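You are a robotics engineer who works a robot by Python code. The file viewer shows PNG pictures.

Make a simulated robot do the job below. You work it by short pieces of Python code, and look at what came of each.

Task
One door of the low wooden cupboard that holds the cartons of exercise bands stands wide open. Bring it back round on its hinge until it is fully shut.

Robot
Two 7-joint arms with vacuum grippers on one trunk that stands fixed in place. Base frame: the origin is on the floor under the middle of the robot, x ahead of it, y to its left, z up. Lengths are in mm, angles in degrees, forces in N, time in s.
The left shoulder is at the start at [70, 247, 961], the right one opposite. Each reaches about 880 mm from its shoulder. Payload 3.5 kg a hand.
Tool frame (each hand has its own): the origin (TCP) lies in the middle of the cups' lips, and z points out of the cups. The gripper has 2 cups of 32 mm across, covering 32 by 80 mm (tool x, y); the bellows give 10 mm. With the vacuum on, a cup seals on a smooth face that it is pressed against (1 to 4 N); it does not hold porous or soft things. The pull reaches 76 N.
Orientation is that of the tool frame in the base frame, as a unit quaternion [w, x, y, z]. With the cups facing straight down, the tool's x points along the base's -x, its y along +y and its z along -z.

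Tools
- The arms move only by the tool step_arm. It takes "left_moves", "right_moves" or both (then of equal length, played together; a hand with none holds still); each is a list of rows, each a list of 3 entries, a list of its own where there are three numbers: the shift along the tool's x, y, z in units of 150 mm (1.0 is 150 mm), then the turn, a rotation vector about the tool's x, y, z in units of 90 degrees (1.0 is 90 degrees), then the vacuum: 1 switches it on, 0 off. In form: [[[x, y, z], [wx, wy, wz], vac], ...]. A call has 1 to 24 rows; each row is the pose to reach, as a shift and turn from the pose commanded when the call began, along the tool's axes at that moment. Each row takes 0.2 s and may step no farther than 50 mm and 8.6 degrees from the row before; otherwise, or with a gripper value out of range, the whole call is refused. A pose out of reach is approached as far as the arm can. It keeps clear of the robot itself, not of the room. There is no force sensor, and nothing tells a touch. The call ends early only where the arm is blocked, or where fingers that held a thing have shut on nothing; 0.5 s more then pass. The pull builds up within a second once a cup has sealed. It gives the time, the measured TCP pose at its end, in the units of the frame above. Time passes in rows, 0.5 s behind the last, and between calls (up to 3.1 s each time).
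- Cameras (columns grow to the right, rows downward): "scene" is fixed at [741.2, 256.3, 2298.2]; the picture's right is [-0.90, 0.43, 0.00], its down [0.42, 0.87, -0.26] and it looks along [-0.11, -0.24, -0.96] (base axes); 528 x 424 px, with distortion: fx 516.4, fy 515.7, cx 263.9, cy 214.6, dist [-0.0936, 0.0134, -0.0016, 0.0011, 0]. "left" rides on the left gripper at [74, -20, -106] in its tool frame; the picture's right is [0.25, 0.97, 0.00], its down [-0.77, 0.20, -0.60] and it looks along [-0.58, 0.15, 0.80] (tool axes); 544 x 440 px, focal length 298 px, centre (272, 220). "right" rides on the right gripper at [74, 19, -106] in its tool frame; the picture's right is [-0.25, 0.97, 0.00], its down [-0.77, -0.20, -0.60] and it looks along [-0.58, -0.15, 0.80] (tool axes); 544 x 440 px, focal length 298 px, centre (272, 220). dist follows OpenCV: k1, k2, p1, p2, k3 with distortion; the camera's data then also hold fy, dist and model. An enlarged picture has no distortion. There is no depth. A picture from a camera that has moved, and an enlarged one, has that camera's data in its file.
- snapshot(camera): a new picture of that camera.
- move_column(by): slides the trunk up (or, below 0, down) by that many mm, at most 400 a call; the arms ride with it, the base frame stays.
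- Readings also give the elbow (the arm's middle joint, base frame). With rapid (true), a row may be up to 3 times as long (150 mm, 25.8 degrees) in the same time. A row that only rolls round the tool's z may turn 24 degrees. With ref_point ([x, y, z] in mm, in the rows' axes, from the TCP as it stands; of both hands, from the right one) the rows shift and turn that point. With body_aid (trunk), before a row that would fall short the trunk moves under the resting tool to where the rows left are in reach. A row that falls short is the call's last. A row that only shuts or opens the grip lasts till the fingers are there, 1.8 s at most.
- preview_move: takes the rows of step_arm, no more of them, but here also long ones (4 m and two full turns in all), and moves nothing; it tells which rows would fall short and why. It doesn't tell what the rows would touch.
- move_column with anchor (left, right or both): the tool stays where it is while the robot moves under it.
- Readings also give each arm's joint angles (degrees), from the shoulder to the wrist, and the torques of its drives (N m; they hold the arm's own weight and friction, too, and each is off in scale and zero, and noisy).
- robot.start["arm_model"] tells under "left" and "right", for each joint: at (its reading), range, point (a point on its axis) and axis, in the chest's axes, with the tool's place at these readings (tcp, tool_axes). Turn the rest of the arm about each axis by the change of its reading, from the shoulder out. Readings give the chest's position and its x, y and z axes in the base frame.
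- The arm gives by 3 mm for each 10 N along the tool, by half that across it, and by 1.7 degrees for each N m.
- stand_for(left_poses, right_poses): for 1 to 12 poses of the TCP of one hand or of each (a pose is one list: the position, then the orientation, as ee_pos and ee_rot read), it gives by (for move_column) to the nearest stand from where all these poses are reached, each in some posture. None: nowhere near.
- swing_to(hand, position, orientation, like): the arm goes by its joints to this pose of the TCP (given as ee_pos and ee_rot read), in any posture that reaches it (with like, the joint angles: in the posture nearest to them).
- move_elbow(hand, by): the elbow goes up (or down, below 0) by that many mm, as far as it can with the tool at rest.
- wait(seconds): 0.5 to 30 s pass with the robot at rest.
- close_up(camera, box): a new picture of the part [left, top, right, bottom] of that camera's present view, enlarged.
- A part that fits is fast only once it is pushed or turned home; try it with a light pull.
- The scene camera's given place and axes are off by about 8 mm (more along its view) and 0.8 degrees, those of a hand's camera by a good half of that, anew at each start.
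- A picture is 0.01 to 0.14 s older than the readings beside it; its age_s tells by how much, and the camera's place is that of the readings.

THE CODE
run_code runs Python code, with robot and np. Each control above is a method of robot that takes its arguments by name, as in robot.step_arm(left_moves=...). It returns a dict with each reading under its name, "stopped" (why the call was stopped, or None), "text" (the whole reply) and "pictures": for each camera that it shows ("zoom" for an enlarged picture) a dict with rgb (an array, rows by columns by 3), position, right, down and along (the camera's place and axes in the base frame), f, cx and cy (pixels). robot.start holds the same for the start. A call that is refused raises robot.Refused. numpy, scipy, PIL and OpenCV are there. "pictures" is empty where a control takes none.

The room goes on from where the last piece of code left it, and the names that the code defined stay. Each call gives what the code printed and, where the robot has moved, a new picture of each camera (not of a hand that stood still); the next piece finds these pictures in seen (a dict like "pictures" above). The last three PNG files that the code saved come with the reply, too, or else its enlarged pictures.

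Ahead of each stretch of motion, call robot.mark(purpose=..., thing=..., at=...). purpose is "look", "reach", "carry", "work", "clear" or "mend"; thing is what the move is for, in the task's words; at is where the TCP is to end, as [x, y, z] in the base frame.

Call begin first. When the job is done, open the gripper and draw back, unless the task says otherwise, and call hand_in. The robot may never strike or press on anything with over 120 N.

Request:
begin()

```text
The code runs in /workdir/runs/start0.
time_s: 0.0
left_ee_pos: [618.3, 146.7, 853.9]
left_ee_rot: [0.001, 0.0, 1.0, 0.0]
left_joint angles: [136.6, -1.7, 19.0, 80.8, 20.9, -55.3, -2.3]
left_joint torques: [21.65, 2.47, 2.98, -8.01, -0.14, -0.14, -0.31]
left_elbow: [336.2, 225.6, 1198.6]
right_ee_pos: [532.5, -346.4, 930.0]
right_ee_rot: [0.0, 0.0, 1.0, 0.0]
right_joint angles: [156.6, 10.8, -2.1, 98.0, 16.8, -56.8, -20.4]
right_joint torques: [19.23, -5.72, 2.04, -5.31, 0.09, 0.09, -0.07]
right_elbow: [236.7, -314.4, 1271.1]
trunk travel left (down, up): [-457.0, 383.0]
chest position: [-0.4, -0.1, 961.0]
chest axes: [[1.0, 0.0002, -0.0002], [-0.0002, 1.0, 0.0001], [0.0002, -0.0001, 1.0]]
at 0 s; pictures: scene, right, left
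```

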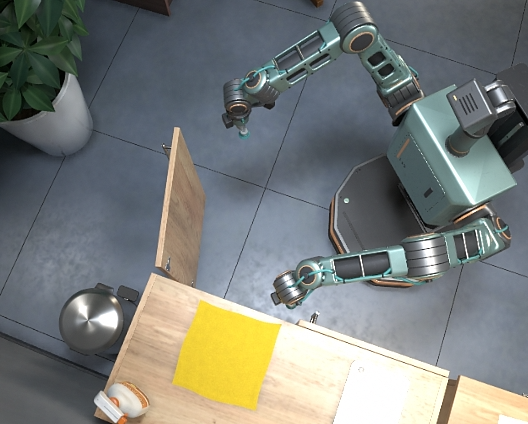

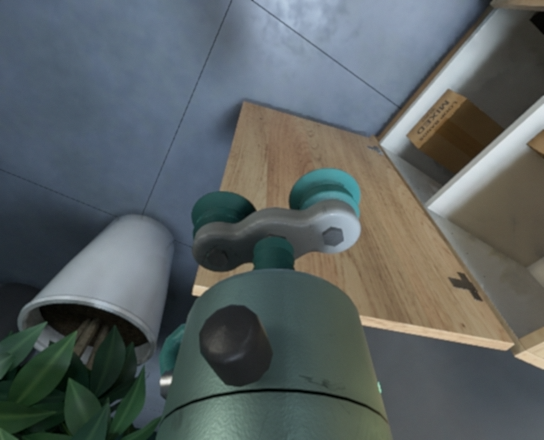

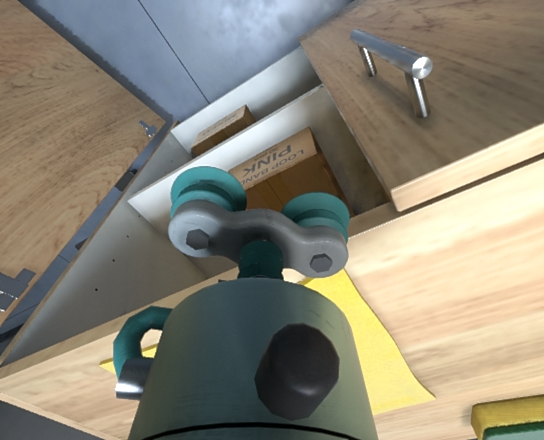

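```python
s=robot.start
print(s.keys())
for k,p in s['pictures'].items():
    print(k,{a:b for a,b in p.items() if a!='rgb'})
print(s['arm_model'])
from PIL import Image
for k,p in s['pictures'].items():
    Image.fromarray(p['rgb']).resize((p['rgb'].shape[1]*2,p['rgb'].shape[0]*2),Image.LANCZOS).save(k+'0.png')
```

```text
dict_keys(['stopped', 'text', 'time_s', 'left_ee_pos', 'left_ee_rot', 'left_joint angles', 'left_joint torques', 'left_elbow', 'right_ee_pos', 'right_ee_rot', 'right_joint angles', 'right_joint torques', 'right_elbow', 'trunk travel left (down, up)', 'chest position', 'chest axes', 'pictures', 'arm_model'])
scene {'position': array([ 741.2,  256.3, 2298.2]), 'right': array([-0.9021,  0.4315,  0.    ]), 'down': array([ 0.4163,  0.8704, -0.2629]), 'along': array([-0.1134, -0.2371, -0.9648]), 'f': 516.4, 'cx': 263.9, 'cy': 214.6, 'fy': 515.7, 'dist': array([-0.0936,  0.0134, -0.0016,  0.0011,  0.    ]), 'model': 'radial', 'age_s': 0.038}
right {'position': array([ 458.5, -326.7, 1035.1]), 'right': array([ 0.2526,  0.9676, -0.0013]), 'down': array([ 0.7717, -0.2006,  0.6035]), 'along': array([ 0.5836, -0.1534, -0.7975]), 'f': 297.9, 'cx': 272.0, 'cy': 220.0, 'age_s': 0.024}
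left {'position': array([543.6, 126.7, 958.9]), 'right': array([-0.2536,  0.9673,  0.0011]), 'down': array([0.7709, 0.2013, 0.6043]), 'along': array([ 0.5843,  0.1542, -0.7968]), 'f': 297.9, 'cx': 272.0, 'cy': 220.0, 'age_s': 0.033}
{'left': {'at': [136.57, -1.71, 19.0, 80.8, 20.91, -55.26, -2.26], 'range': [[-66.0, 170.0], [-23.0, 147.0], [-147.0, 147.0], [2.0, 144.0], [-84.0, 84.0], [-115.0, 115.0], [-172.0, 172.0]], 'point': [[69.8, 174.3, 0.1], [69.8, 246.8, 0.1], [143.5, 243.6, 77.9], [336.4, 226.0, 239.0], [554.1, 143.2, 128.2], [617.9, 145.7, 83.9], [617.9, 145.8, 28.9]], 'axis': [[0.0, -1.0, 0.0001], [-0.7263, 0.0, 0.6874], [-0.6871, 0.0298, -0.726], [0.2559, 0.9451, -0.2033], [0.5694, 0.0226, 0.8217], [0.0398, -0.9992, -0.0001], [0.0001, -0.0001, 1.0]], 'slides': [False, False, False, False, False, False, False], 'tcp': [617.9, 145.8, -106.1], 'tool_axes': [[-1.0, -0.0003, 0.0001], [-0.0003, 1.0, 0.0001], [-0.0001, 0.0001, -1.0]]}, 'right': {'at': [156.62, 10.82, -2.06, 97.97, 16.78, -56.82, -20.43], 'range': [[-66.0, 170.0], [-23.0, 147.0], [-147.0, 147.0], [2.0, 144.0], [-84.0, 84.0], [-115.0, 115.0], [-172.0, 172.0]], 'point': [[69.8, -174.1, 0.1], [69.8, -246.6, 0.1], [111.6, -266.8, 96.7], [237.4, -314.8, 309.7], [471.5, -323.0, 201.6], [532.5, -345.7, 159.1], [532.5, -345.7, 104.1]], 'axis': [[0.0, -1.0, 0.0001], [0.918, 0.0, -0.3967], [0.3896, -0.1877, 0.9017], [0.1074, 0.9816, 0.1579], [-0.5127, 0.1908, -0.8371], [-0.3488, -0.9372, 0.0], [0.0002, -0.0001, -1.0]], 'slides': [False, False, False, False, False, False, False], 'tcp': [532.5, -345.7, -30.9], 'tool_axes': [[-1.0, -0.0002, -0.0002], [-0.0002, 1.0, -0.0001], [0.0002, -0.0001, -1.0]]}}
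at 0 s; pictures: scene0.png, right0.png, left0.png
```

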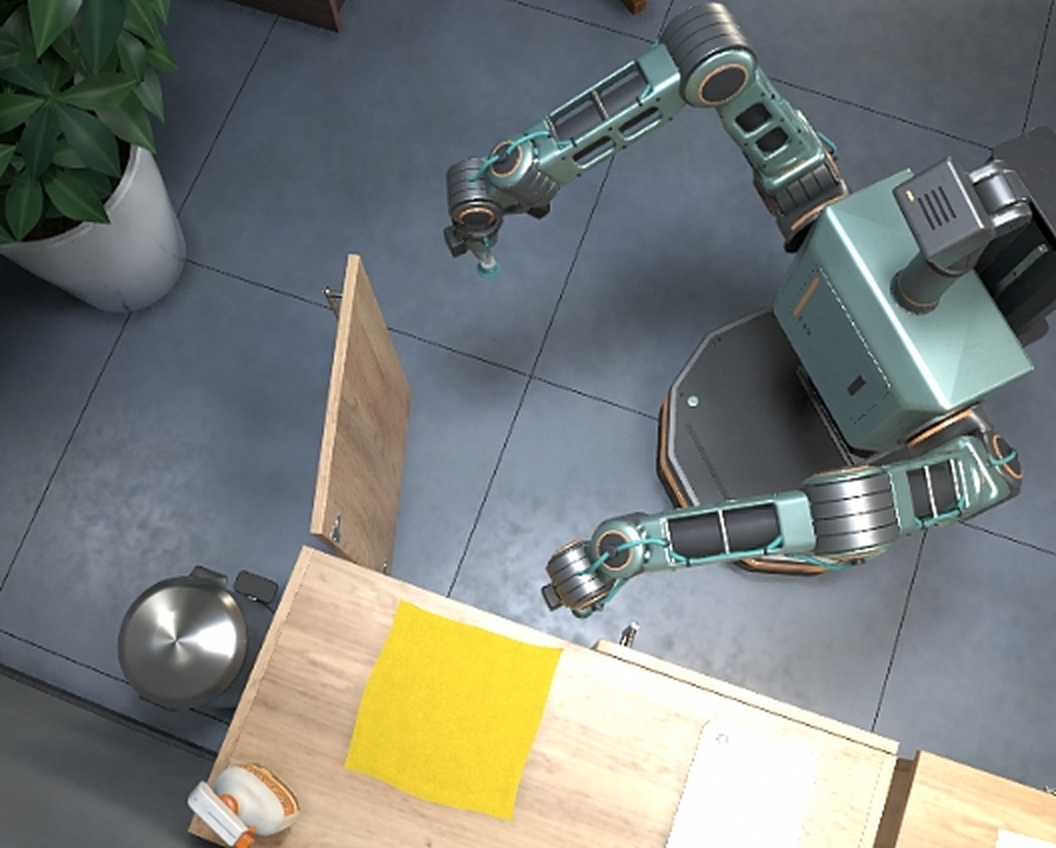

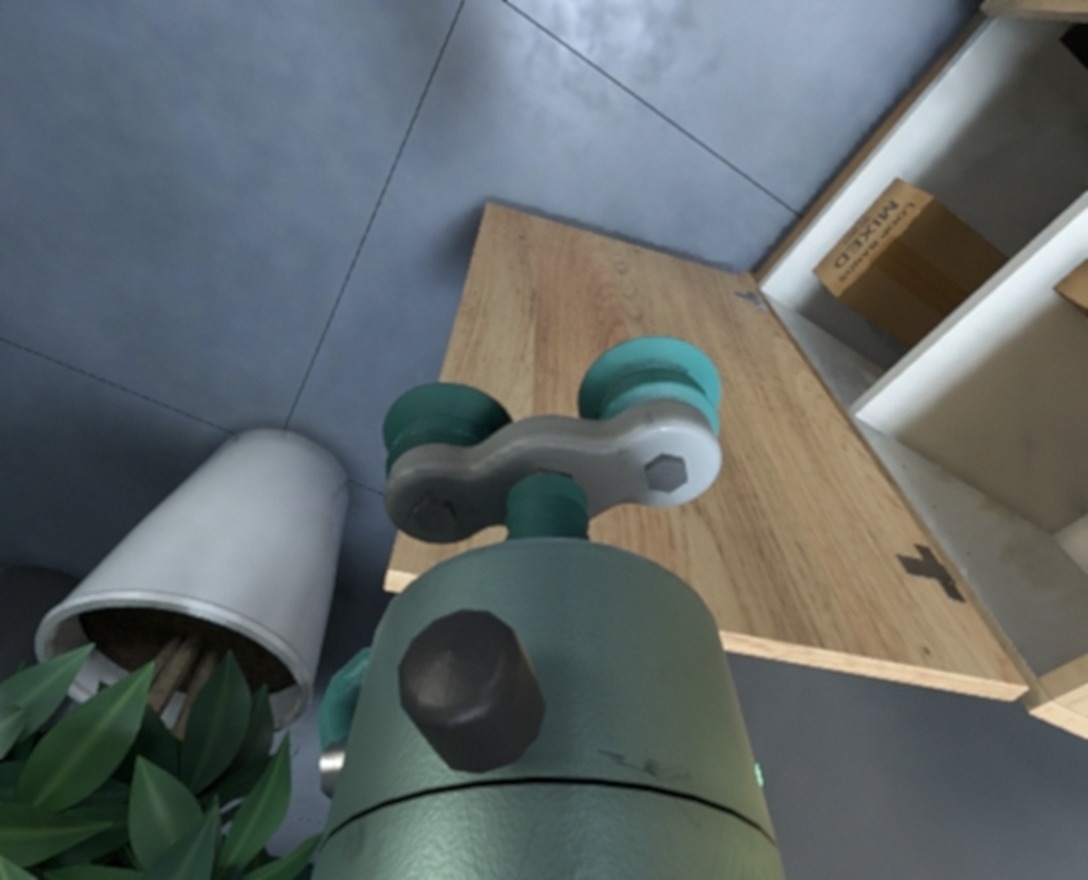

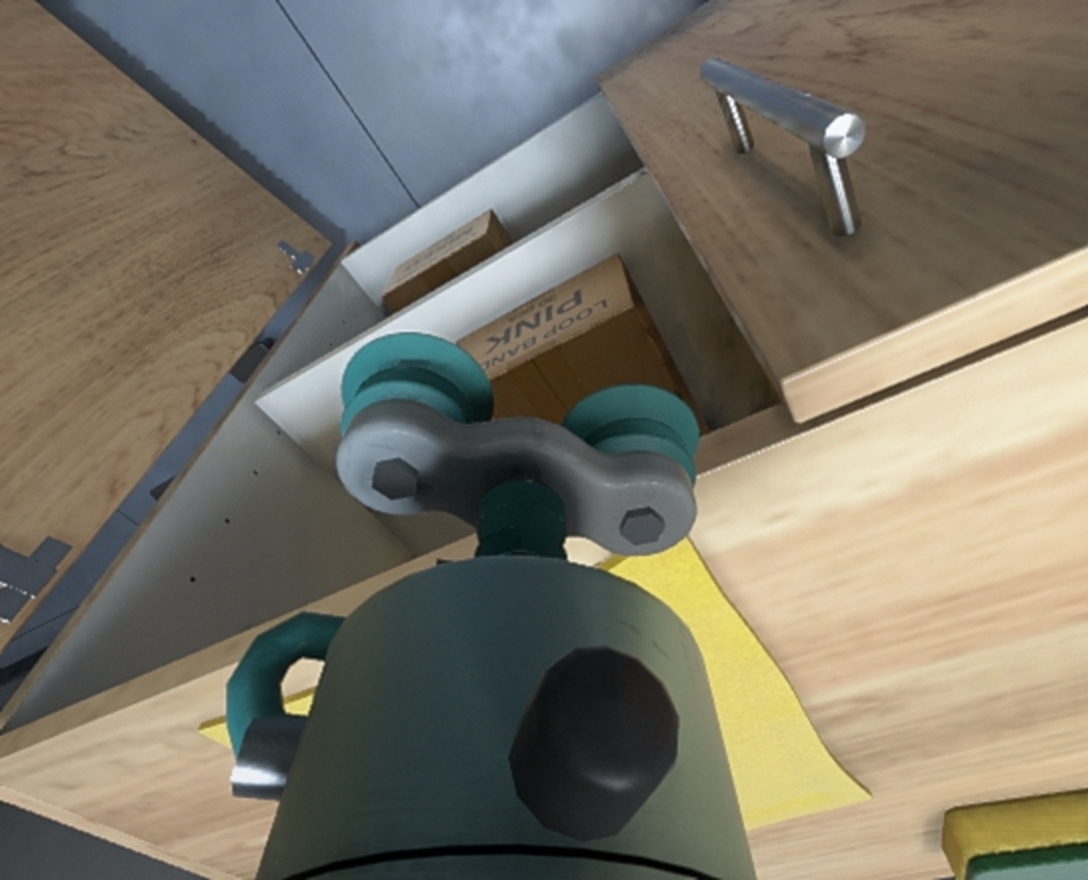

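```python
Z={}
Z['a']=robot.close_up(camera='scene',box=[135,110,235,190])['pictures']['zoom']
Z['b']=robot.close_up(camera='scene',box=[125,230,225,310])['pictures']['zoom']
Z['c']=robot.close_up(camera='scene',box=[260,280,360,360])['pictures']['zoom']
for k,p in Z.items(): print(k,p['rgb'].shape,{a:b for a,b in p.items() if a!='rgb'})
```

```text
a (425, 528, 3) {'position': array([ 741.2,  256.3, 2298.2]), 'right': array([-0.9021,  0.4315,  0.    ]), 'down': array([ 0.4163,  0.8704, -0.2629]), 'along': array([-0.1134, -0.2371, -0.9648]), 'f': 2690.9, 'cx': 678.4, 'cy': 551.9, 'age_s': 0.038}
b (425, 528, 3) {'position': array([ 741.2,  256.3, 2298.2]), 'right': array([-0.9021,  0.4315,  0.    ]), 'down': array([ 0.4163,  0.8704, -0.2629]), 'along': array([-0.1134, -0.2371, -0.9648]), 'f': 2684.1, 'cx': 730.5, 'cy': -78.9, 'age_s': 0.038}
c (425, 528, 3) {'position': array([ 741.2,  256.3, 2298.2]), 'right': array([-0.9021,  0.4315,  0.    ]), 'down': array([ 0.4163,  0.8704, -0.2629]), 'along': array([-0.1134, -0.2371, -0.9648]), 'f': 2687.1, 'cx': 21.6, 'cy': -341.8, 'age_s': 0.038}
at 0 s; pictures: 002_zoom.png, 003_zoom.png, 004_zoom.png
```

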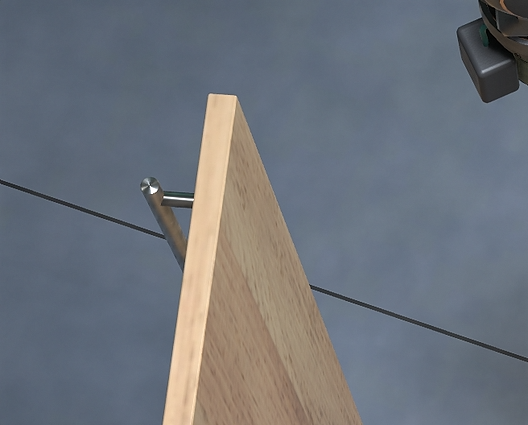

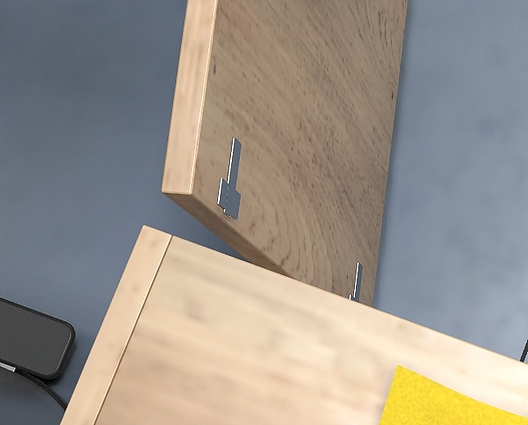

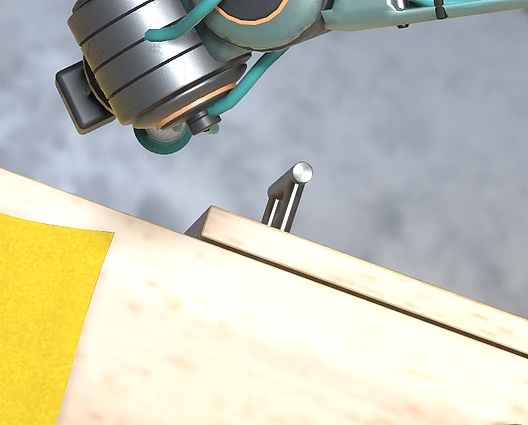

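```python
import cv2
np.set_printoptions(precision=1,suppress=True)
def ray(p,u,v):
    if 'dist' in p:
        K=np.array([[p['f'],0,p['cx']],[0,p['fy'],p['cy']],[0,0,1]])
        x,y=cv2.undistortPoints(np.array([[[u,v]]],float),K,np.array(p['dist']))[0,0]
    else:
        x,y=(u-p['cx'])/p['f'],(v-p['cy'])/p['f']
    d=p['right']*x+p['down']*y+p['along']
    return np.array(p['position'],float),d/np.linalg.norm(d)
def tri(*rs):
    A=np.zeros((3,3));b=np.zeros(3)
    for o,d in rs:
        M=np.eye(3)-np.outer(d,d);A+=M;b+=M@o
    X=np.linalg.solve(A,b)
    return X,[round(float(np.linalg.norm(np.cross(X-o,d))),1) for o,d in rs]
def onz(r,z):
    o,d=r;return o+d*(z-o[2])/d[2]
def proj(p,X):
    X=np.atleast_2d(X)-p['position']
    c=np.stack([X@p['right'],X@p['down'],X@p['along']],1)
    if 'dist' in p:
        K=np.array([[p['f'],0,p['cx']],[0,p['fy'],p['cy']],[0,0,1]])
        return cv2.projectPoints(c,np.zeros(3),np.zeros(3),K,np.array(p['dist']))[0][:,0]
    return np.stack([c[:,0]/c[:,2]*p['f']+p['cx'],c[:,1]/c[:,2]*p['f']+p['cy']],1)
P0=s['pictures'];S,R,L=P0['scene'],P0['right'],P0['left']
pts={
'free_in':(ray(Z['a'],236,95),ray(R,194,285)),
'free_out':(ray(Z['a'],208,94),ray(R,192.5,295)),
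'hinge_in':(ray(Z['b'],192,194),ray(R,514,343)),
'hinge_out':(ray(Z['b'],162,191),ray(R,507,349.5)),
'cup_corner':(ray(Z['b'],143,225),ray(R,514,356)),
'shut_out':(ray(Z['c'],211,206),ray(L,391,190.5)),
'shut_in':(ray(Z['c'],200,236),ray(L,398.5,211.5)),
'handle_top':(ray(Z['c'],302,171),ray(L,422.5,66.5)),
'free_bot_in':(ray(S,205.5,196),ray(R,244,101)),
'hinge_bot_in':(ray(L,166,121),ray(R,376,138)),
'shelf':(ray(L,127.5,201),ray(R,426,206)),
}
for k,v in pts.items(): print(k,*tri(*v))
```

```text
free_in [ 683.8 -476.   816.9] [1.3, 1.3]
free_out [ 698.7 -484.   817.3] [1.1, 1.1]
hinge_in [908.1 -99.7 810.2] [3.5, 3.5]
hinge_out [ 921.9 -107.4  811.6] [2.6, 2.6]
cup_corner [939.1 -94.9 813. ] [3.7, 3.7]
shut_out [608.7 212.7 819.3] [1.7, 1.7]
shut_in [621.  224.4 818.4] [1.6, 1.6]
handle_top [551.2 216.6 775.9] [2.3, 2.3]
free_bot_in [ 681.8 -471.8  110.3] [1.3, 1.3]
hinge_bot_in [903.7 -94.3 100.3] [0.2, 0.2]
shelf [943.  -73.1 447.9] [2.3, 2.3]
at 0 s; pictures: none, as the robot has not moved
```

```python
Z['d']=robot.close_up(camera='scene',box=[205,62,305,142])['pictures']['zoom']
Z['e']=robot.close_up(camera='scene',box=[255,245,355,325])['pictures']['zoom']
Z['f']=robot.close_up(camera='left',box=[290,10,544,220])['pictures']['zoom']
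```

```text
at 0 s; pictures: 005_zoom.png, 006_zoom.png, 007_zoom.png
```

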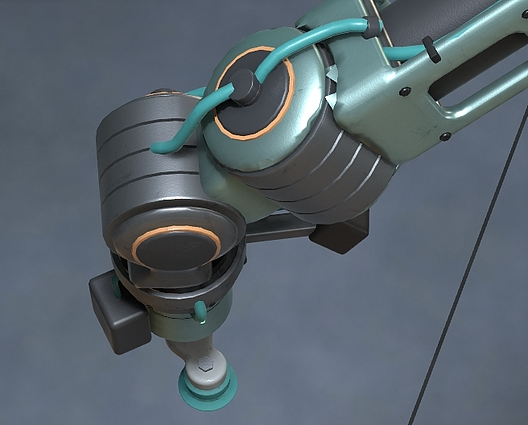

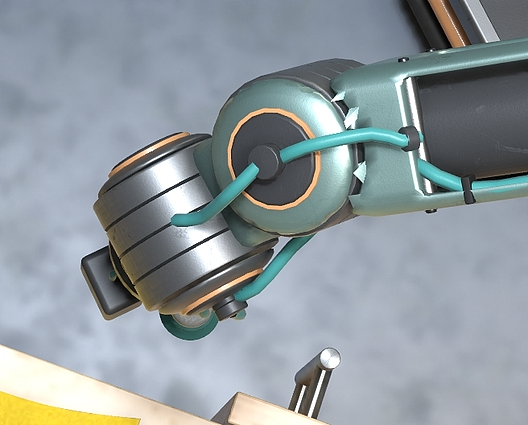

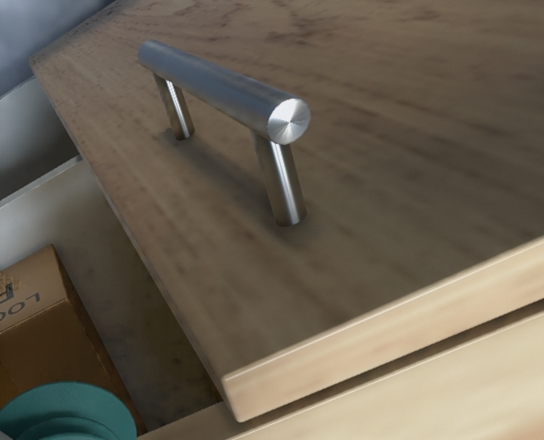

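```python
zt=817
A={}
for k,r in {'free_in':ray(Z['a'],236,95),'free_out':ray(Z['a'],208,94),'hinge_in':ray(Z['b'],192,194),'hinge_out':ray(Z['b'],162,191),'corner':ray(Z['b'],143,225),'front1':ray(Z['b'],528,364),'front2':ray(Z['c'],0,167),
 'shut_out':ray(Z['c'],211,206),'shut_in':ray(Z['c'],200,236),'shut_out2':ray(Z['c'],528,319),'shut_far':ray(S,449,371)}.items():
    A[k]=onz(r,zt);print(k,A[k])
print('handle open',onz(ray(Z['a'],150,185),775))
print('handle shut',onz(ray(Z['c'],302,171),775))
# handle bottom
o,d=ray(Z['f'],152,55)
t=np.dot(np.array([551.2,216.6])-o[:2],d[:2])/np.dot(d[:2],d[:2]);print('hb',o+t*d)
o,d=ray(Z['f'],288,120)
t=np.dot(np.array([551.2,216.6])-o[:2],d[:2])/np.dot(d[:2],d[:2]);print('ht',o+t*d)
# gripper parts (right), on vertical plane etc.
print(proj(Z['d'],[[532.5,-346.4+24,930],[458.5,-326.7,1035.1],[532.5,-346,1120]]))
for z in (980,1000,1020,1040,1060):
    print(z,[onz(ray(Z['d'],*uv),z)[:2]-[532.5,-346.4] for uv in [(115,355),(150,343),(90,280),(108,322)]])
for uv in [(330,225),(340,185),(358,165),(345,255)]:
    print('base',onz(ray(S,*uv),250))
for z in (500,700,900): print('plant',z,onz(ray(S,88,35),z),onz(ray(S,82,60),z),onz(ray(S,55,110),z))
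```

```text
free_in [ 683.6 -477.5  817. ]
free_out [ 698.5 -485.3  817. ]
hinge_in [905.4 -95.  817. ]
hinge_out [ 919.8 -103.8  817. ]
corner [936.6 -90.7 817. ]
front1 [775.5  71.1 817. ]
front2 [701.3 145.7 817. ]
shut_out [607.2 213.8 817. ]
shut_in [619.7 225.4 817. ]
shut_out2 [480.7 340.1 817. ]
shut_far [296.2 526.3 817. ]
handle open [ 752.6 -466.   775. ]
handle shut [549.  217.3 775. ]
hb [554.3 216.2 616.5]
ht [553.9 216.3 774.5]
[[199.2 384.4]
 [318.  235.6]
 [162.8 180.8]]
980 [array([40.8, 10.7]), array([21.2, 12.4]), array([ 34.9, -34.7]), array([36.3, -8.3])]
1000 [array([43.4, 19.6]), array([24.1, 21.3]), array([ 37.5, -25. ]), array([38.9,  1. ])]
1020 [array([45.9, 28.6]), array([26.9, 30.3]), array([ 40.1, -15.4]), array([41.5, 10.2])]
1040 [array([48.5, 37.6]), array([29.8, 39.2]), array([42.8, -5.7]), array([44.2, 19.5])]
1060 [array([51. , 46.6]), array([32.6, 48.2]), array([45.4,  4. ]), array([46.8, 28.8])]
base [275.5 -90.4 250. ]
base [ 157.9 -225.6  250. ]
base [  47.  -271.7  250. ]
base [278.3  46.9 250. ]
plant 500 [  850.5 -1182.4   500. ] [  911.7 -1082.    500. ] [1083.  -918.8  500. ]
plant 700 [  838.4 -1022.4   700. ] [ 892.8 -933.1  700. ] [1045.  -788.1  700. ]
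plant 900 [ 826.2 -862.4  900. ] [ 873.8 -784.3  900. ] [1006.9 -657.4  900. ]
at 0 s; pictures: none, as the robot has not moved
```

```python
from scipy.spatial.transform import Rotation as Rot, Slerp
H=np.array([921.,-103.,0]);UP=np.array([0,0,1.])
def un(th):
    a=np.radians(135+th);return np.array([np.cos(a),np.sin(a),0]),np.array([-np.sin(a),np.cos(a),0])
def pose(th,phi,gap=0,r=338,zc=787):
    u,n=un(th);f=np.radians(phi)
    z=-UP*np.cos(f)-n*np.sin(f);x=-n*np.cos(f)+UP*np.sin(f)
    Rm=np.stack([x,np.cross(z,x),z],1)
    return H+r*u+gap*n+zc*UP-16*x,Rot.from_matrix(Rm)
def q2R(q): return Rot.from_quat([q[1],q[2],q[3],q[0]])
def R2q(r): q=r.as_quat();return [q[3],q[0],q[1],q[2]]
def rows(cur,ps,vac=0):
    p0,R0=cur
    return [[(R0.inv().apply(p-p0)/150).tolist(),((R0.inv()*r).as_rotvec(degrees=True)/90).tolist(),vac] for p,r in ps]
def steps(cur,ps):
    a=[cur]+list(ps)
    return np.array([[np.linalg.norm(b[0]-c[0]),np.degrees((b[1].inv()*c[1]).magnitude())] for b,c in zip(a,a[1:])])
curR=(np.array(s['right_ee_pos']),q2R(s['right_ee_rot']))
curL=(np.array(s['left_ee_pos']),q2R(s['left_ee_rot']))
for tilt in (-12,-16,-20,-25):
    ps=[pose(105,tilt,20,zc=850),pose(105,tilt,20),pose(105,tilt,0)]+[pose(th,tilt+(90-tilt)*min(1,(105-th)/90)) for th in np.arange(98,-1,-7)]
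    print(tilt,ps[1][0],robot.preview_move(right_moves=rows(curR,ps))['text'])
```

```text
-12 [ 782.9 -413.5  790.3] right hand would fall short: row 1, 2 (row 1: the arm is stretched; short by 7.0 mm and 1.0 degrees; another posture of the arm reaches the last pose; with body_aid the robot looks for a place from which the rows are in reach)
-16 [ 782.6 -413.4  791.4] every row is in reach
-20 [ 782.3 -413.2  792.5] every row is in reach
-25 [ 781.9 -413.   793.8] every row is in reach
at 0 s; pictures: scene
```

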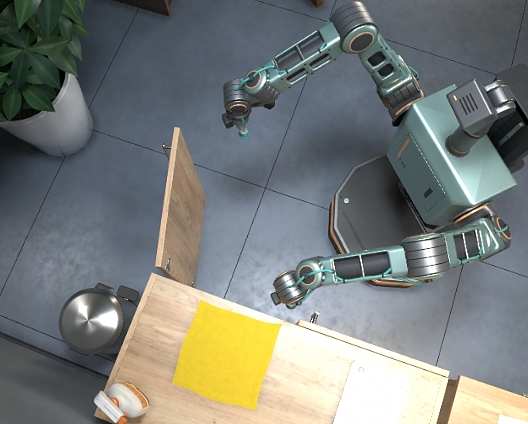

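```python
def gpts():
    P=[]
    a=np.linspace(0,2*np.pi,24,endpoint=False)
    for y in (-24,24):
        for z,r in ((0,16),(-12,14),(-20,14)): P+= [[r*np.cos(t),y+r*np.sin(t),z] for t in a]
    for z in range(-20,-61,-10): P+=[[8*np.cos(t),8*np.sin(t),z] for t in a]
    for z in range(-58,-140,-15): P+=[[34*np.cos(t),34*np.sin(t),z] for t in a]
    P+=[[x,y,z] for x in (-50,45) for y in (-20,0,20) for z in (-65,-100)]
    P+=[[x,y,z] for x in (55,75,98) for y in (0,20,40) for z in (-90,-130)]
    return np.array(P)
G=gpts()
def clear(ps,th):
    u,n=un(th);p,r=ps
    X=r.apply(G)+p-H;c=np.stack([X@u,X@n,X[:,2]],1)
    d=np.linalg.norm(np.maximum(0,np.maximum(np.array([0,-18,100])-c,c-np.array([441,0,817]))),axis=1).min()
    h=np.linalg.norm(np.maximum(0,np.maximum(np.array([394,0,616])-c,c-np.array([406,44,776]))),axis=1).min()
    return round(d,1),round(h,1)
def ease(t): return t*t*(3-2*t)
def bez(c,t):
    c=[np.array(x,float) for x in c]
    while len(c)>1: c=[a*(1-t)+b*t for a,b in zip(c,c[1:])]
    return c[0]
goal=pose(105,-18,20,r=335)
N=16
sl=Slerp([0,1],Rot.concatenate([curR[1],goal[1]]))
ctrl=[curR[0],[680,-375,925],[782,-413,885],goal[0]]
psR=[(bez(ctrl,ease(i/N)),sl(min(1,ease(min(1,i/N*1.2))))) for i in range(1,N+1)]
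goalL=(curL[0]+[0,0,130],curL[1])
psL=[(curL[0]+np.array([0,0,130])*ease(i/N),curL[1]) for i in range(1,N+1)]
for p,st in zip(psR,steps(curR,psR)): print(p[0],st,clear(p,105))
print(robot.preview_move(right_moves=rows(curR,psR),left_moves=rows(curL,psL))['text'])
```

```text
[ 537.5 -347.4  929.8] [5.  0.6] (np.float64(199.2), np.float64(239.2))
[ 551.3 -350.1  929.2] [14.1  1.6] (np.float64(188.6), np.float64(229.0))
[ 572.1 -354.5  927.7] [21.4  2.4] (np.float64(172.7), np.float64(214.0))
[ 598.1 -360.3  925. ] [26.7  3. ] (np.float64(153.4), np.float64(195.9))
[ 627.1 -367.2  920.6] [30.1  3.5] (np.float64(132.6), np.float64(176.5))
[ 657.1 -374.8  914.2] [31.6  3.8] (np.float64(112.4), np.float64(157.1))
[ 686.2 -382.6  905.3] [31.4  3.9] (np.float64(94.6), np.float64(139.1))
[ 712.8 -390.1  894. ] [29.9  3.9] (np.float64(78.4), np.float64(122.3))
[ 735.6 -396.9  880.4] [27.4  3.6] (np.float64(60.5), np.float64(104.7))
[ 753.8 -402.4  864.9] [24.5  3.2] (np.float64(43.4), np.float64(87.7))
[ 767.1 -406.4  848.4] [21.7  2.6] (np.float64(26.7), np.float64(71.8))
[ 775.9 -409.   831.7] [19.   1.9] (np.float64(15.4), np.float64(56.5))
[ 780.9 -410.4  816.4] [16.2  0.9] (np.float64(16.6), np.float64(42.8))
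[ 783.2 -410.8  803.6] [12.9  0.1] (np.float64(15.1), np.float64(32.5))
[ 783.9 -410.8  795.1] [8.6 0. ] (np.float64(15.7), np.float64(26.3))
[ 784.  -410.7  791.9] [3.1 0. ] (np.float64(15.7), np.float64(24.4))
every row is in reach
at 0 s; pictures: scene
```

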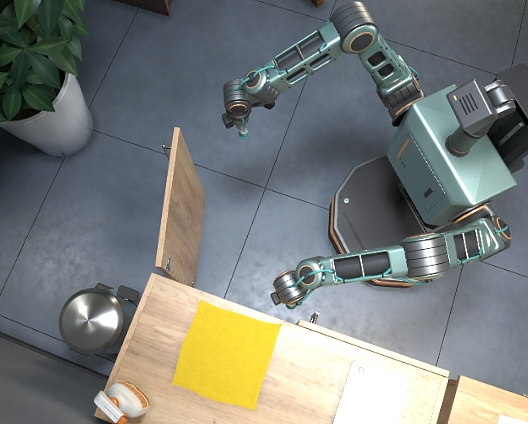

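```python
goal=pose(105,-19,20,r=335)
sl=Slerp([0,1],Rot.concatenate([curR[1],goal[1]]))
ctrl=[curR[0],[685,-376,925],[789,-416,895],goal[0]]
psR=[(bez(ctrl,ease(i/N)),sl(min(1,ease(min(1,i/N*1.25))))) for i in range(1,N+1)]
print([clear(p,105)[0] for p in psR[-8:]])
t=robot.preview_move(right_moves=rows(curR,psR),left_moves=rows(curL,psL))['text'];print(t)
if 'every row' in t:
    robot.mark(purpose='reach',thing='open door of the low wooden cupboard',at=goal[0].tolist())
    r1=robot.step_arm(right_moves=rows(curR,psR),left_moves=rows(curL,psL))
    print(r1['text']);curR=psR[-1];curL=psL[-1];print(curR[0],np.round(R2q(curR[1]),3).tolist())
```

```text
[np.float64(63.9), np.float64(47.6), np.float64(31.2), np.float64(19.8), np.float64(19.0), np.float64(15.8), np.float64(15.6), np.float64(15.4)]
every row is in reach
time_s: 3.6
left_ee_pos: [617.1, 147.8, 985.2]
left_ee_rot: [0.001, 0.0, 1.0, 0.0]
left_joint angles: [145.1, -4.1, 16.1, 70.7, 21.2, -73.6, -4.8]
left_joint torques: [20.44, 3.12, 1.95, -8.72, -0.15, -0.15, -0.3]
left_elbow: [297.9, 210.9, 1234.4]
right_ee_pos: [784.4, -410.8, 788.8]
right_ee_rot: [0.159, 0.254, 0.953, -0.042]
right_joint angles: [108.1, 10.2, 1.6, 35.3, 18.5, -53.0, 3.2]
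right_joint torques: [31.79, -2.22, 0.19, -6.17, 0.12, 0.5, -0.05]
right_elbow: [412.1, -308.0, 1041.2]
left joints allow a turn about the tool's z of: [240.0, -220.0]
right joints allow a turn about the tool's z of: [190.0, -230.0]
trunk travel left (down, up): [-457.0, 383.0]
chest position: [-0.6, -0.1, 961.0]
chest axes: [[1.0, 0.0, 0.0], [0.0, 1.0, 0.0], [0.0, 0.0, 1.0]]
[ 783.9 -410.7  792.2] [0.159, 0.255, 0.953, -0.043]
at 4 s; pictures: scene, right, left
```

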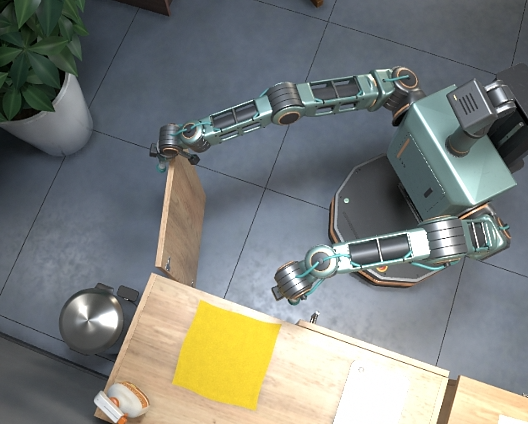

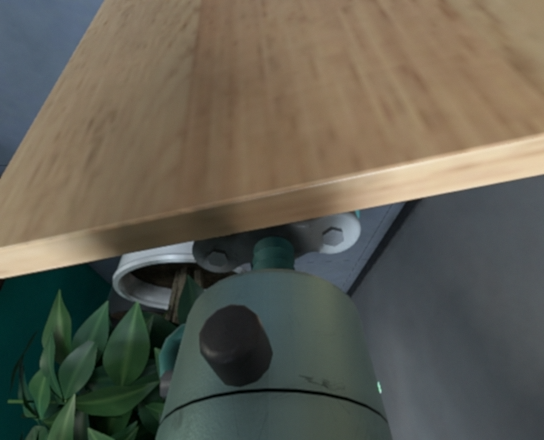

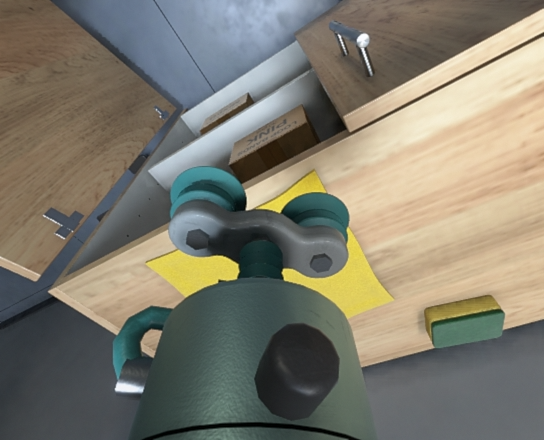

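```python
P1=dict(seen)
def overlay(p,th,name,sc=2):
    im=cv2.resize(p['rgb'],None,fx=sc,fy=sc,interpolation=cv2.INTER_CUBIC)
    u,n=un(th)
    def pt(a,b,z): return H+a*u+b*n+z*UP
    E=[((0,0,817),(441,0,817)),((0,-17,817),(441,-17,817)),((441,0,817),(441,-17,817)),((0,0,817),(0,-17,817)),((441,-17,817),(441,-17,103)),((441,0,817),(441,0,103)),((0,-17,103),(441,-17,103)),((400,37,775),(400,37,616))]
    for a,b in E:
        X=np.linspace(pt(*a),pt(*b),80);X=X[(X-p['position'])@p['along']>10]
        if len(X)==0: continue
        for q in proj(p,X):
            if abs(q).max()<3000: cv2.circle(im,(int(q[0]*sc),int(q[1]*sc)),1,(255,0,0),-1)
    Image.fromarray(im).save(name)
overlay(P1['right'],104.9,'oR.png');overlay(P1['left'],104.9,'oL.png')
L1=P1['left']
for k,v in {'shut_out':(ray(L,391,190.5),ray(L1,343.5,116.5)),'carton':(ray(L,309,127),ray(L1,302,104)),'carton2':(ray(L,246,104),ray(R,448,89)),'corner':(ray(L1,47,291),ray(R,514,356)),'hinge_out':(ray(L1,35,281),ray(R,507,349.5))}.items():
    X,e=tri(*v);print(k,X,e,round((X[0]+X[1]-846)*.707,1))
```

```text
shut_out [612.4 212.8 816.1] [1.3, 1.3] -14.7
carton [694.3 227.4 485.4] [1.1, 1.1] 53.5
carton2 [801.8 119.1  98.9] [2.9, 2.9] 52.9
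corner [946.3 -96.3 813.8] [2.1, 2.1] 2.8
hinge_out [ 927.9 -108.4  813. ] [2.7, 2.7] -18.7
at 4 s; pictures: oR.png, oL.png
```

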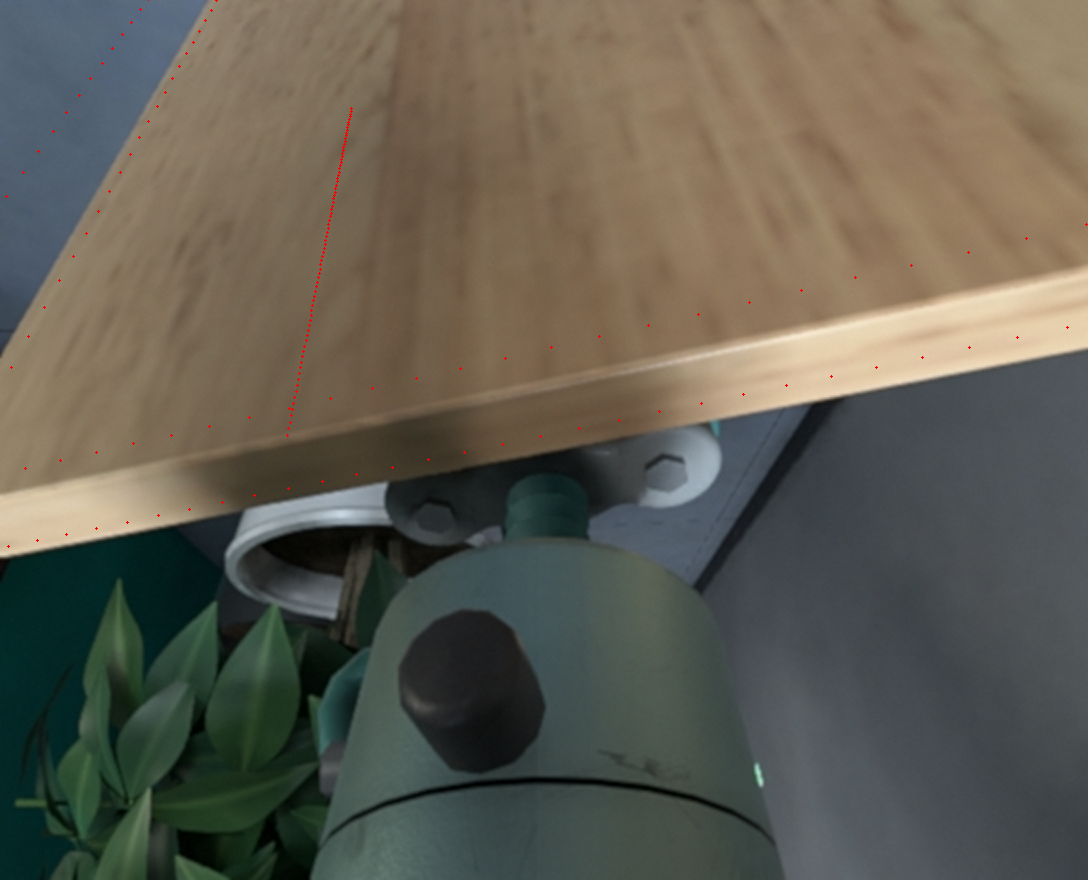

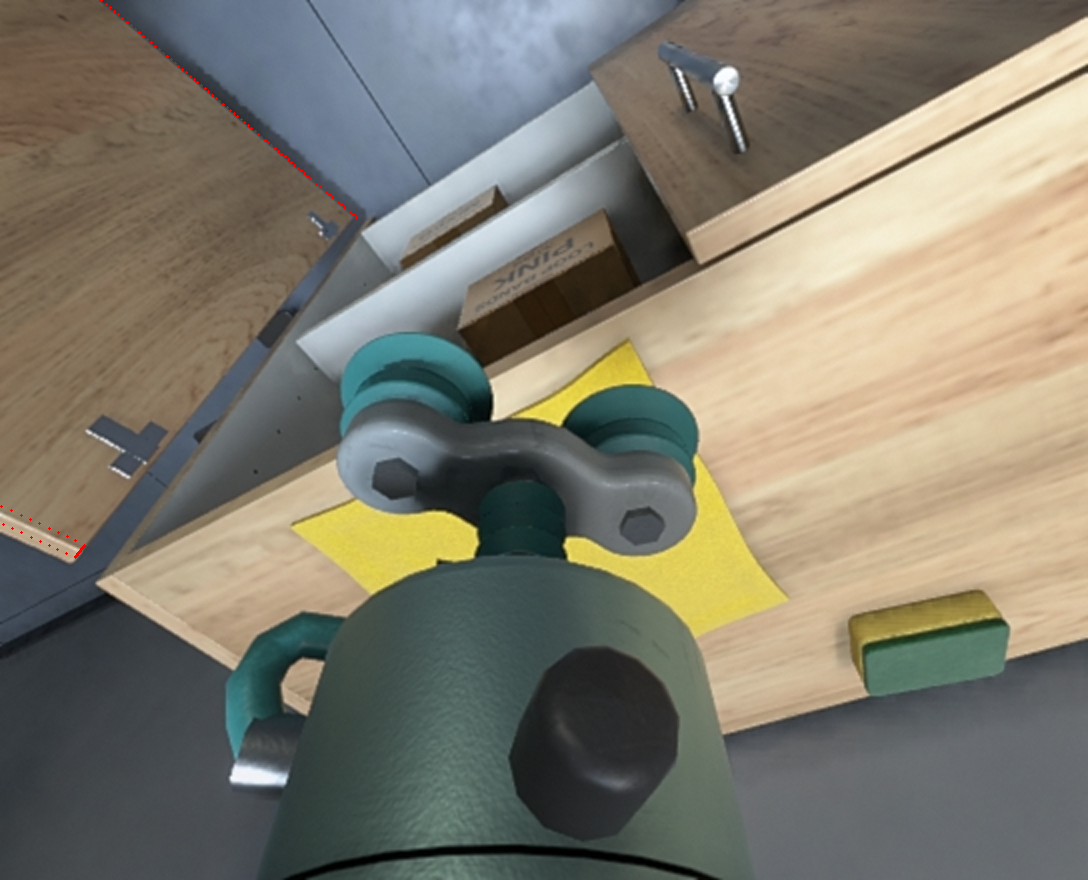

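```python
H=np.array([924.,-105.,0])
u,n=un(105);c=curR[0]+16*curR[1].as_matrix()[:,0]-H;g0=c@n;r0=c@u;print(g0,r0,c[2])
N=24
def trap(N,a,b):
    v=np.array([min(1,(i+.5)/a,(N-i-.5)/b) for i in range(N)]);return np.cumsum(v)/v.sum()
sa=trap(N,6,6);sp=trap(N,3,3)
psR=[pose(105-90*sa[i],-19+106*sp[i],g0*(1-ease(min(1,(i+1)/4))),r=335) for i in range(N)]
print(steps(curR,psR).max(0))
t=robot.preview_move(right_moves=rows(curR,psR))['text'];print(t)
if 'every row' in t:
    robot.mark(purpose='work',thing='open door of the low wooden cupboard',at=psR[-1][0].tolist())
    r2=robot.step_arm(right_moves=rows(curR,psR))
    print(r2['text']);curR=psR[-1];print(curR[0],np.round(R2q(curR[1]),3).tolist())
    P2L=robot.snapshot(camera='left')['pictures']['left']
```

```text
16.401923788646673 334.7679491924311 787.0
[30.5  7.1]
every row is in reach
time_s: 8.9
left_ee_pos: [617.2, 147.9, 985.0]
left_ee_rot: [0.001, 0.0, 1.0, 0.0]
left_joint angles: [145.0, -4.1, 16.1, 70.8, 21.2, -73.4, -4.8]
left_joint torques: [19.73, 3.5, 1.96, -8.95, -0.15, -0.11, -0.32]
left_elbow: [300.2, 211.2, 1235.7]
right_ee_pos: [634.0, 62.3, 770.7]
right_ee_rot: [-0.345, 0.627, 0.364, 0.597]
right_joint angles: [73.9, 27.6, 79.8, 91.9, -15.4, 3.9, 75.2]
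right_joint torques: [25.94, -0.78, 12.08, 1.29, -1.68, -0.2, -0.07]
right_elbow: [388.1, -383.3, 864.2]
right joints allow a turn about the tool's z of: [130.0, -300.0]
trunk travel left (down, up): [-457.0, 383.0]
chest position: [-0.5, -0.1, 961.5]
chest axes: [[1.0, 0.0, -0.0001], [0.0, 1.0, 0.0001], [0.0001, -0.0001, 1.0]]
[633.5  61.8 771. ] [-0.344, 0.628, 0.363, 0.596]
at 9 s; pictures: scene, right
```

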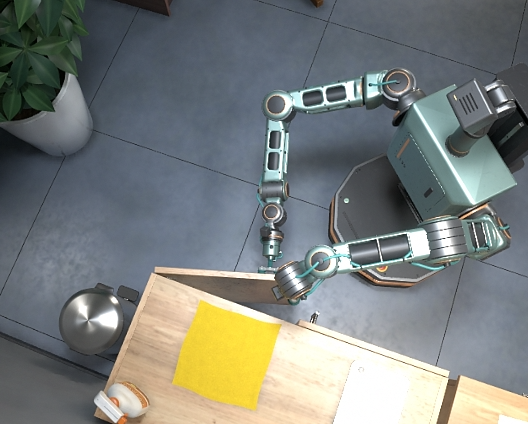

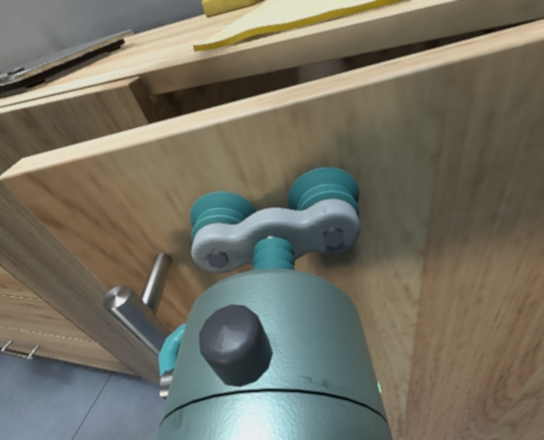

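```python
P2=dict(seen)
overlay(P2L,15,'oL.png')
Z['g']=robot.close_up(camera='scene',box=[140,210,330,362])['pictures']['zoom']
overlay(Z['g'],15,'oS.png')
overlay(P2['right'],15,'oR.png')
```

```text
at 9 s; pictures: oL.png, oS.png, oR.png
```

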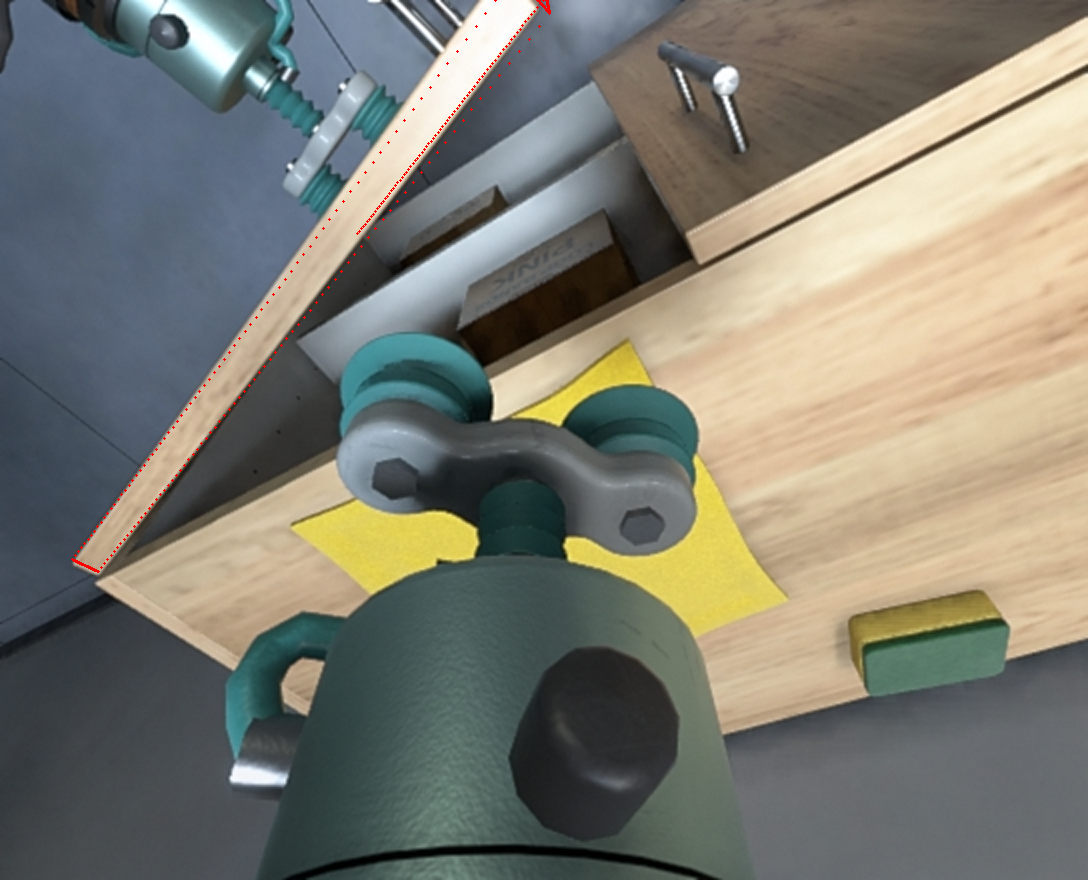

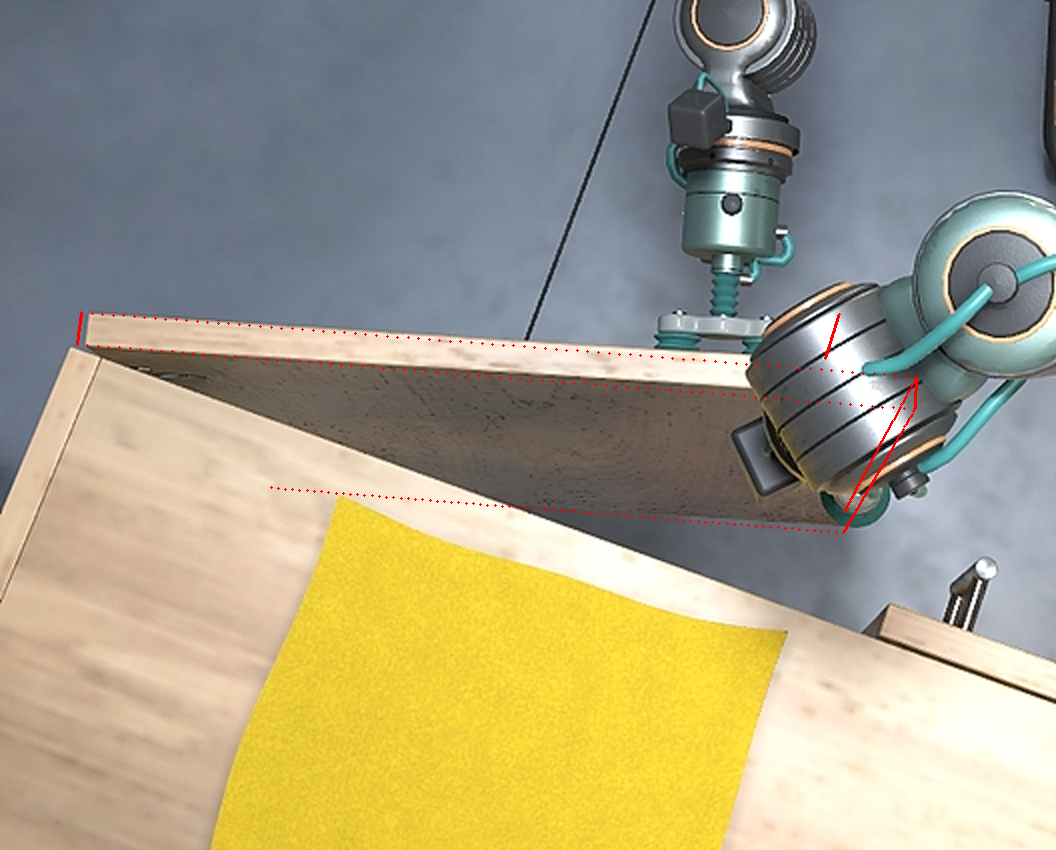

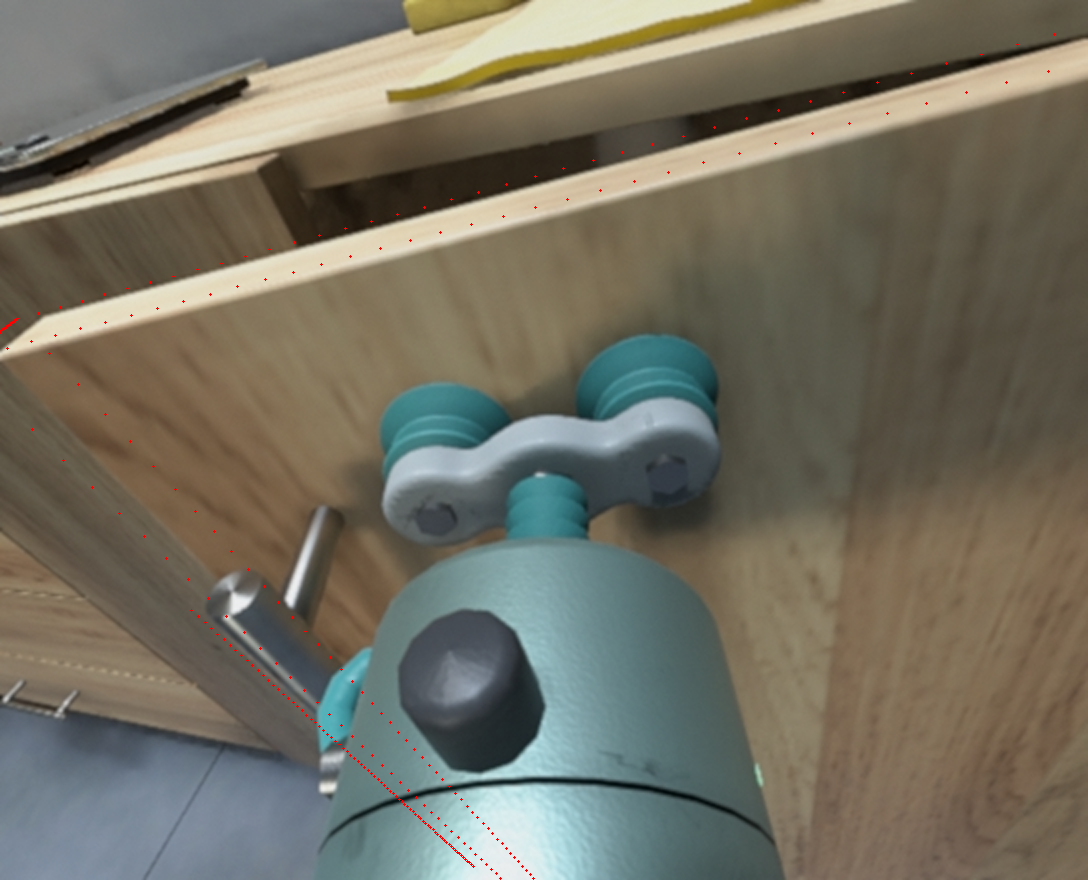

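```python
X,e=tri(ray(P2['right'],130,84),ray(L,391,190.5),ray(L1,343.5,116.5));print(X,e,X[0]+X[1])
N=11;sa=trap(N,2,6)
psR=[pose(15-15*sa[i],87+3*min(1,sa[i]*1.5),-7*sa[i],r=335) for i in range(N)]
print(steps(curR,psR).max(0))
t=robot.preview_move(right_moves=rows(curR,psR))['text'];print(t)
if 'every row' in t:
    robot.mark(purpose='work',thing='open door of the low wooden cupboard',at=psR[-1][0].tolist())
    r3=robot.step_arm(right_moves=rows(curR,psR))
    print(r3['text']);curR=psR[-1];print(curR[0],np.round(R2q(curR[1]),3).tolist())
    Z['h']=robot.close_up(camera='left',box=[230,20,420,174])['pictures']['zoom']
    Z['i']=robot.close_up(camera='scene',box=[260,280,360,360])['pictures']['zoom']
```

```text
[614.7 213.9 814.1] [2.9, 2.4, 1.3] 828.5503453009517
[13.7  2.2]
every row is in reach
time_s: 11.3
left_ee_pos: [617.3, 147.9, 984.9]
left_ee_rot: [0.001, 0.0, 1.0, 0.0]
left_joint angles: [145.0, -4.1, 16.1, 70.8, 21.2, -73.4, -4.8]
left_joint torques: [19.99, 3.5, 1.7, -8.82, -0.18, -0.09, -0.31]
left_elbow: [300.2, 211.2, 1235.7]
right_ee_pos: [691.3, 136.5, 770.8]
right_ee_rot: [-0.273, 0.652, 0.272, 0.653]
right_joint angles: [70.4, 10.9, 82.8, 75.7, -20.8, 17.8, 73.2]
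right_joint torques: [27.48, -2.57, 11.36, 1.84, -1.57, -0.09, -0.06]
right_elbow: [403.4, -283.0, 840.3]
right joints allow a turn about the tool's z of: [150.0, -320.0]
trunk travel left (down, up): [-457.0, 383.0]
chest position: [-0.4, -0.0, 961.5]
chest axes: [[1.0, 0.0, -0.0002], [0.0, 1.0, 0.0], [0.0002, 0.0, 1.0]]
[692.1 136.8 771. ] [-0.271, 0.653, 0.271, 0.653]
at 11 s; pictures: scene, right, 025_zoom.png, 026_zoom.png
```

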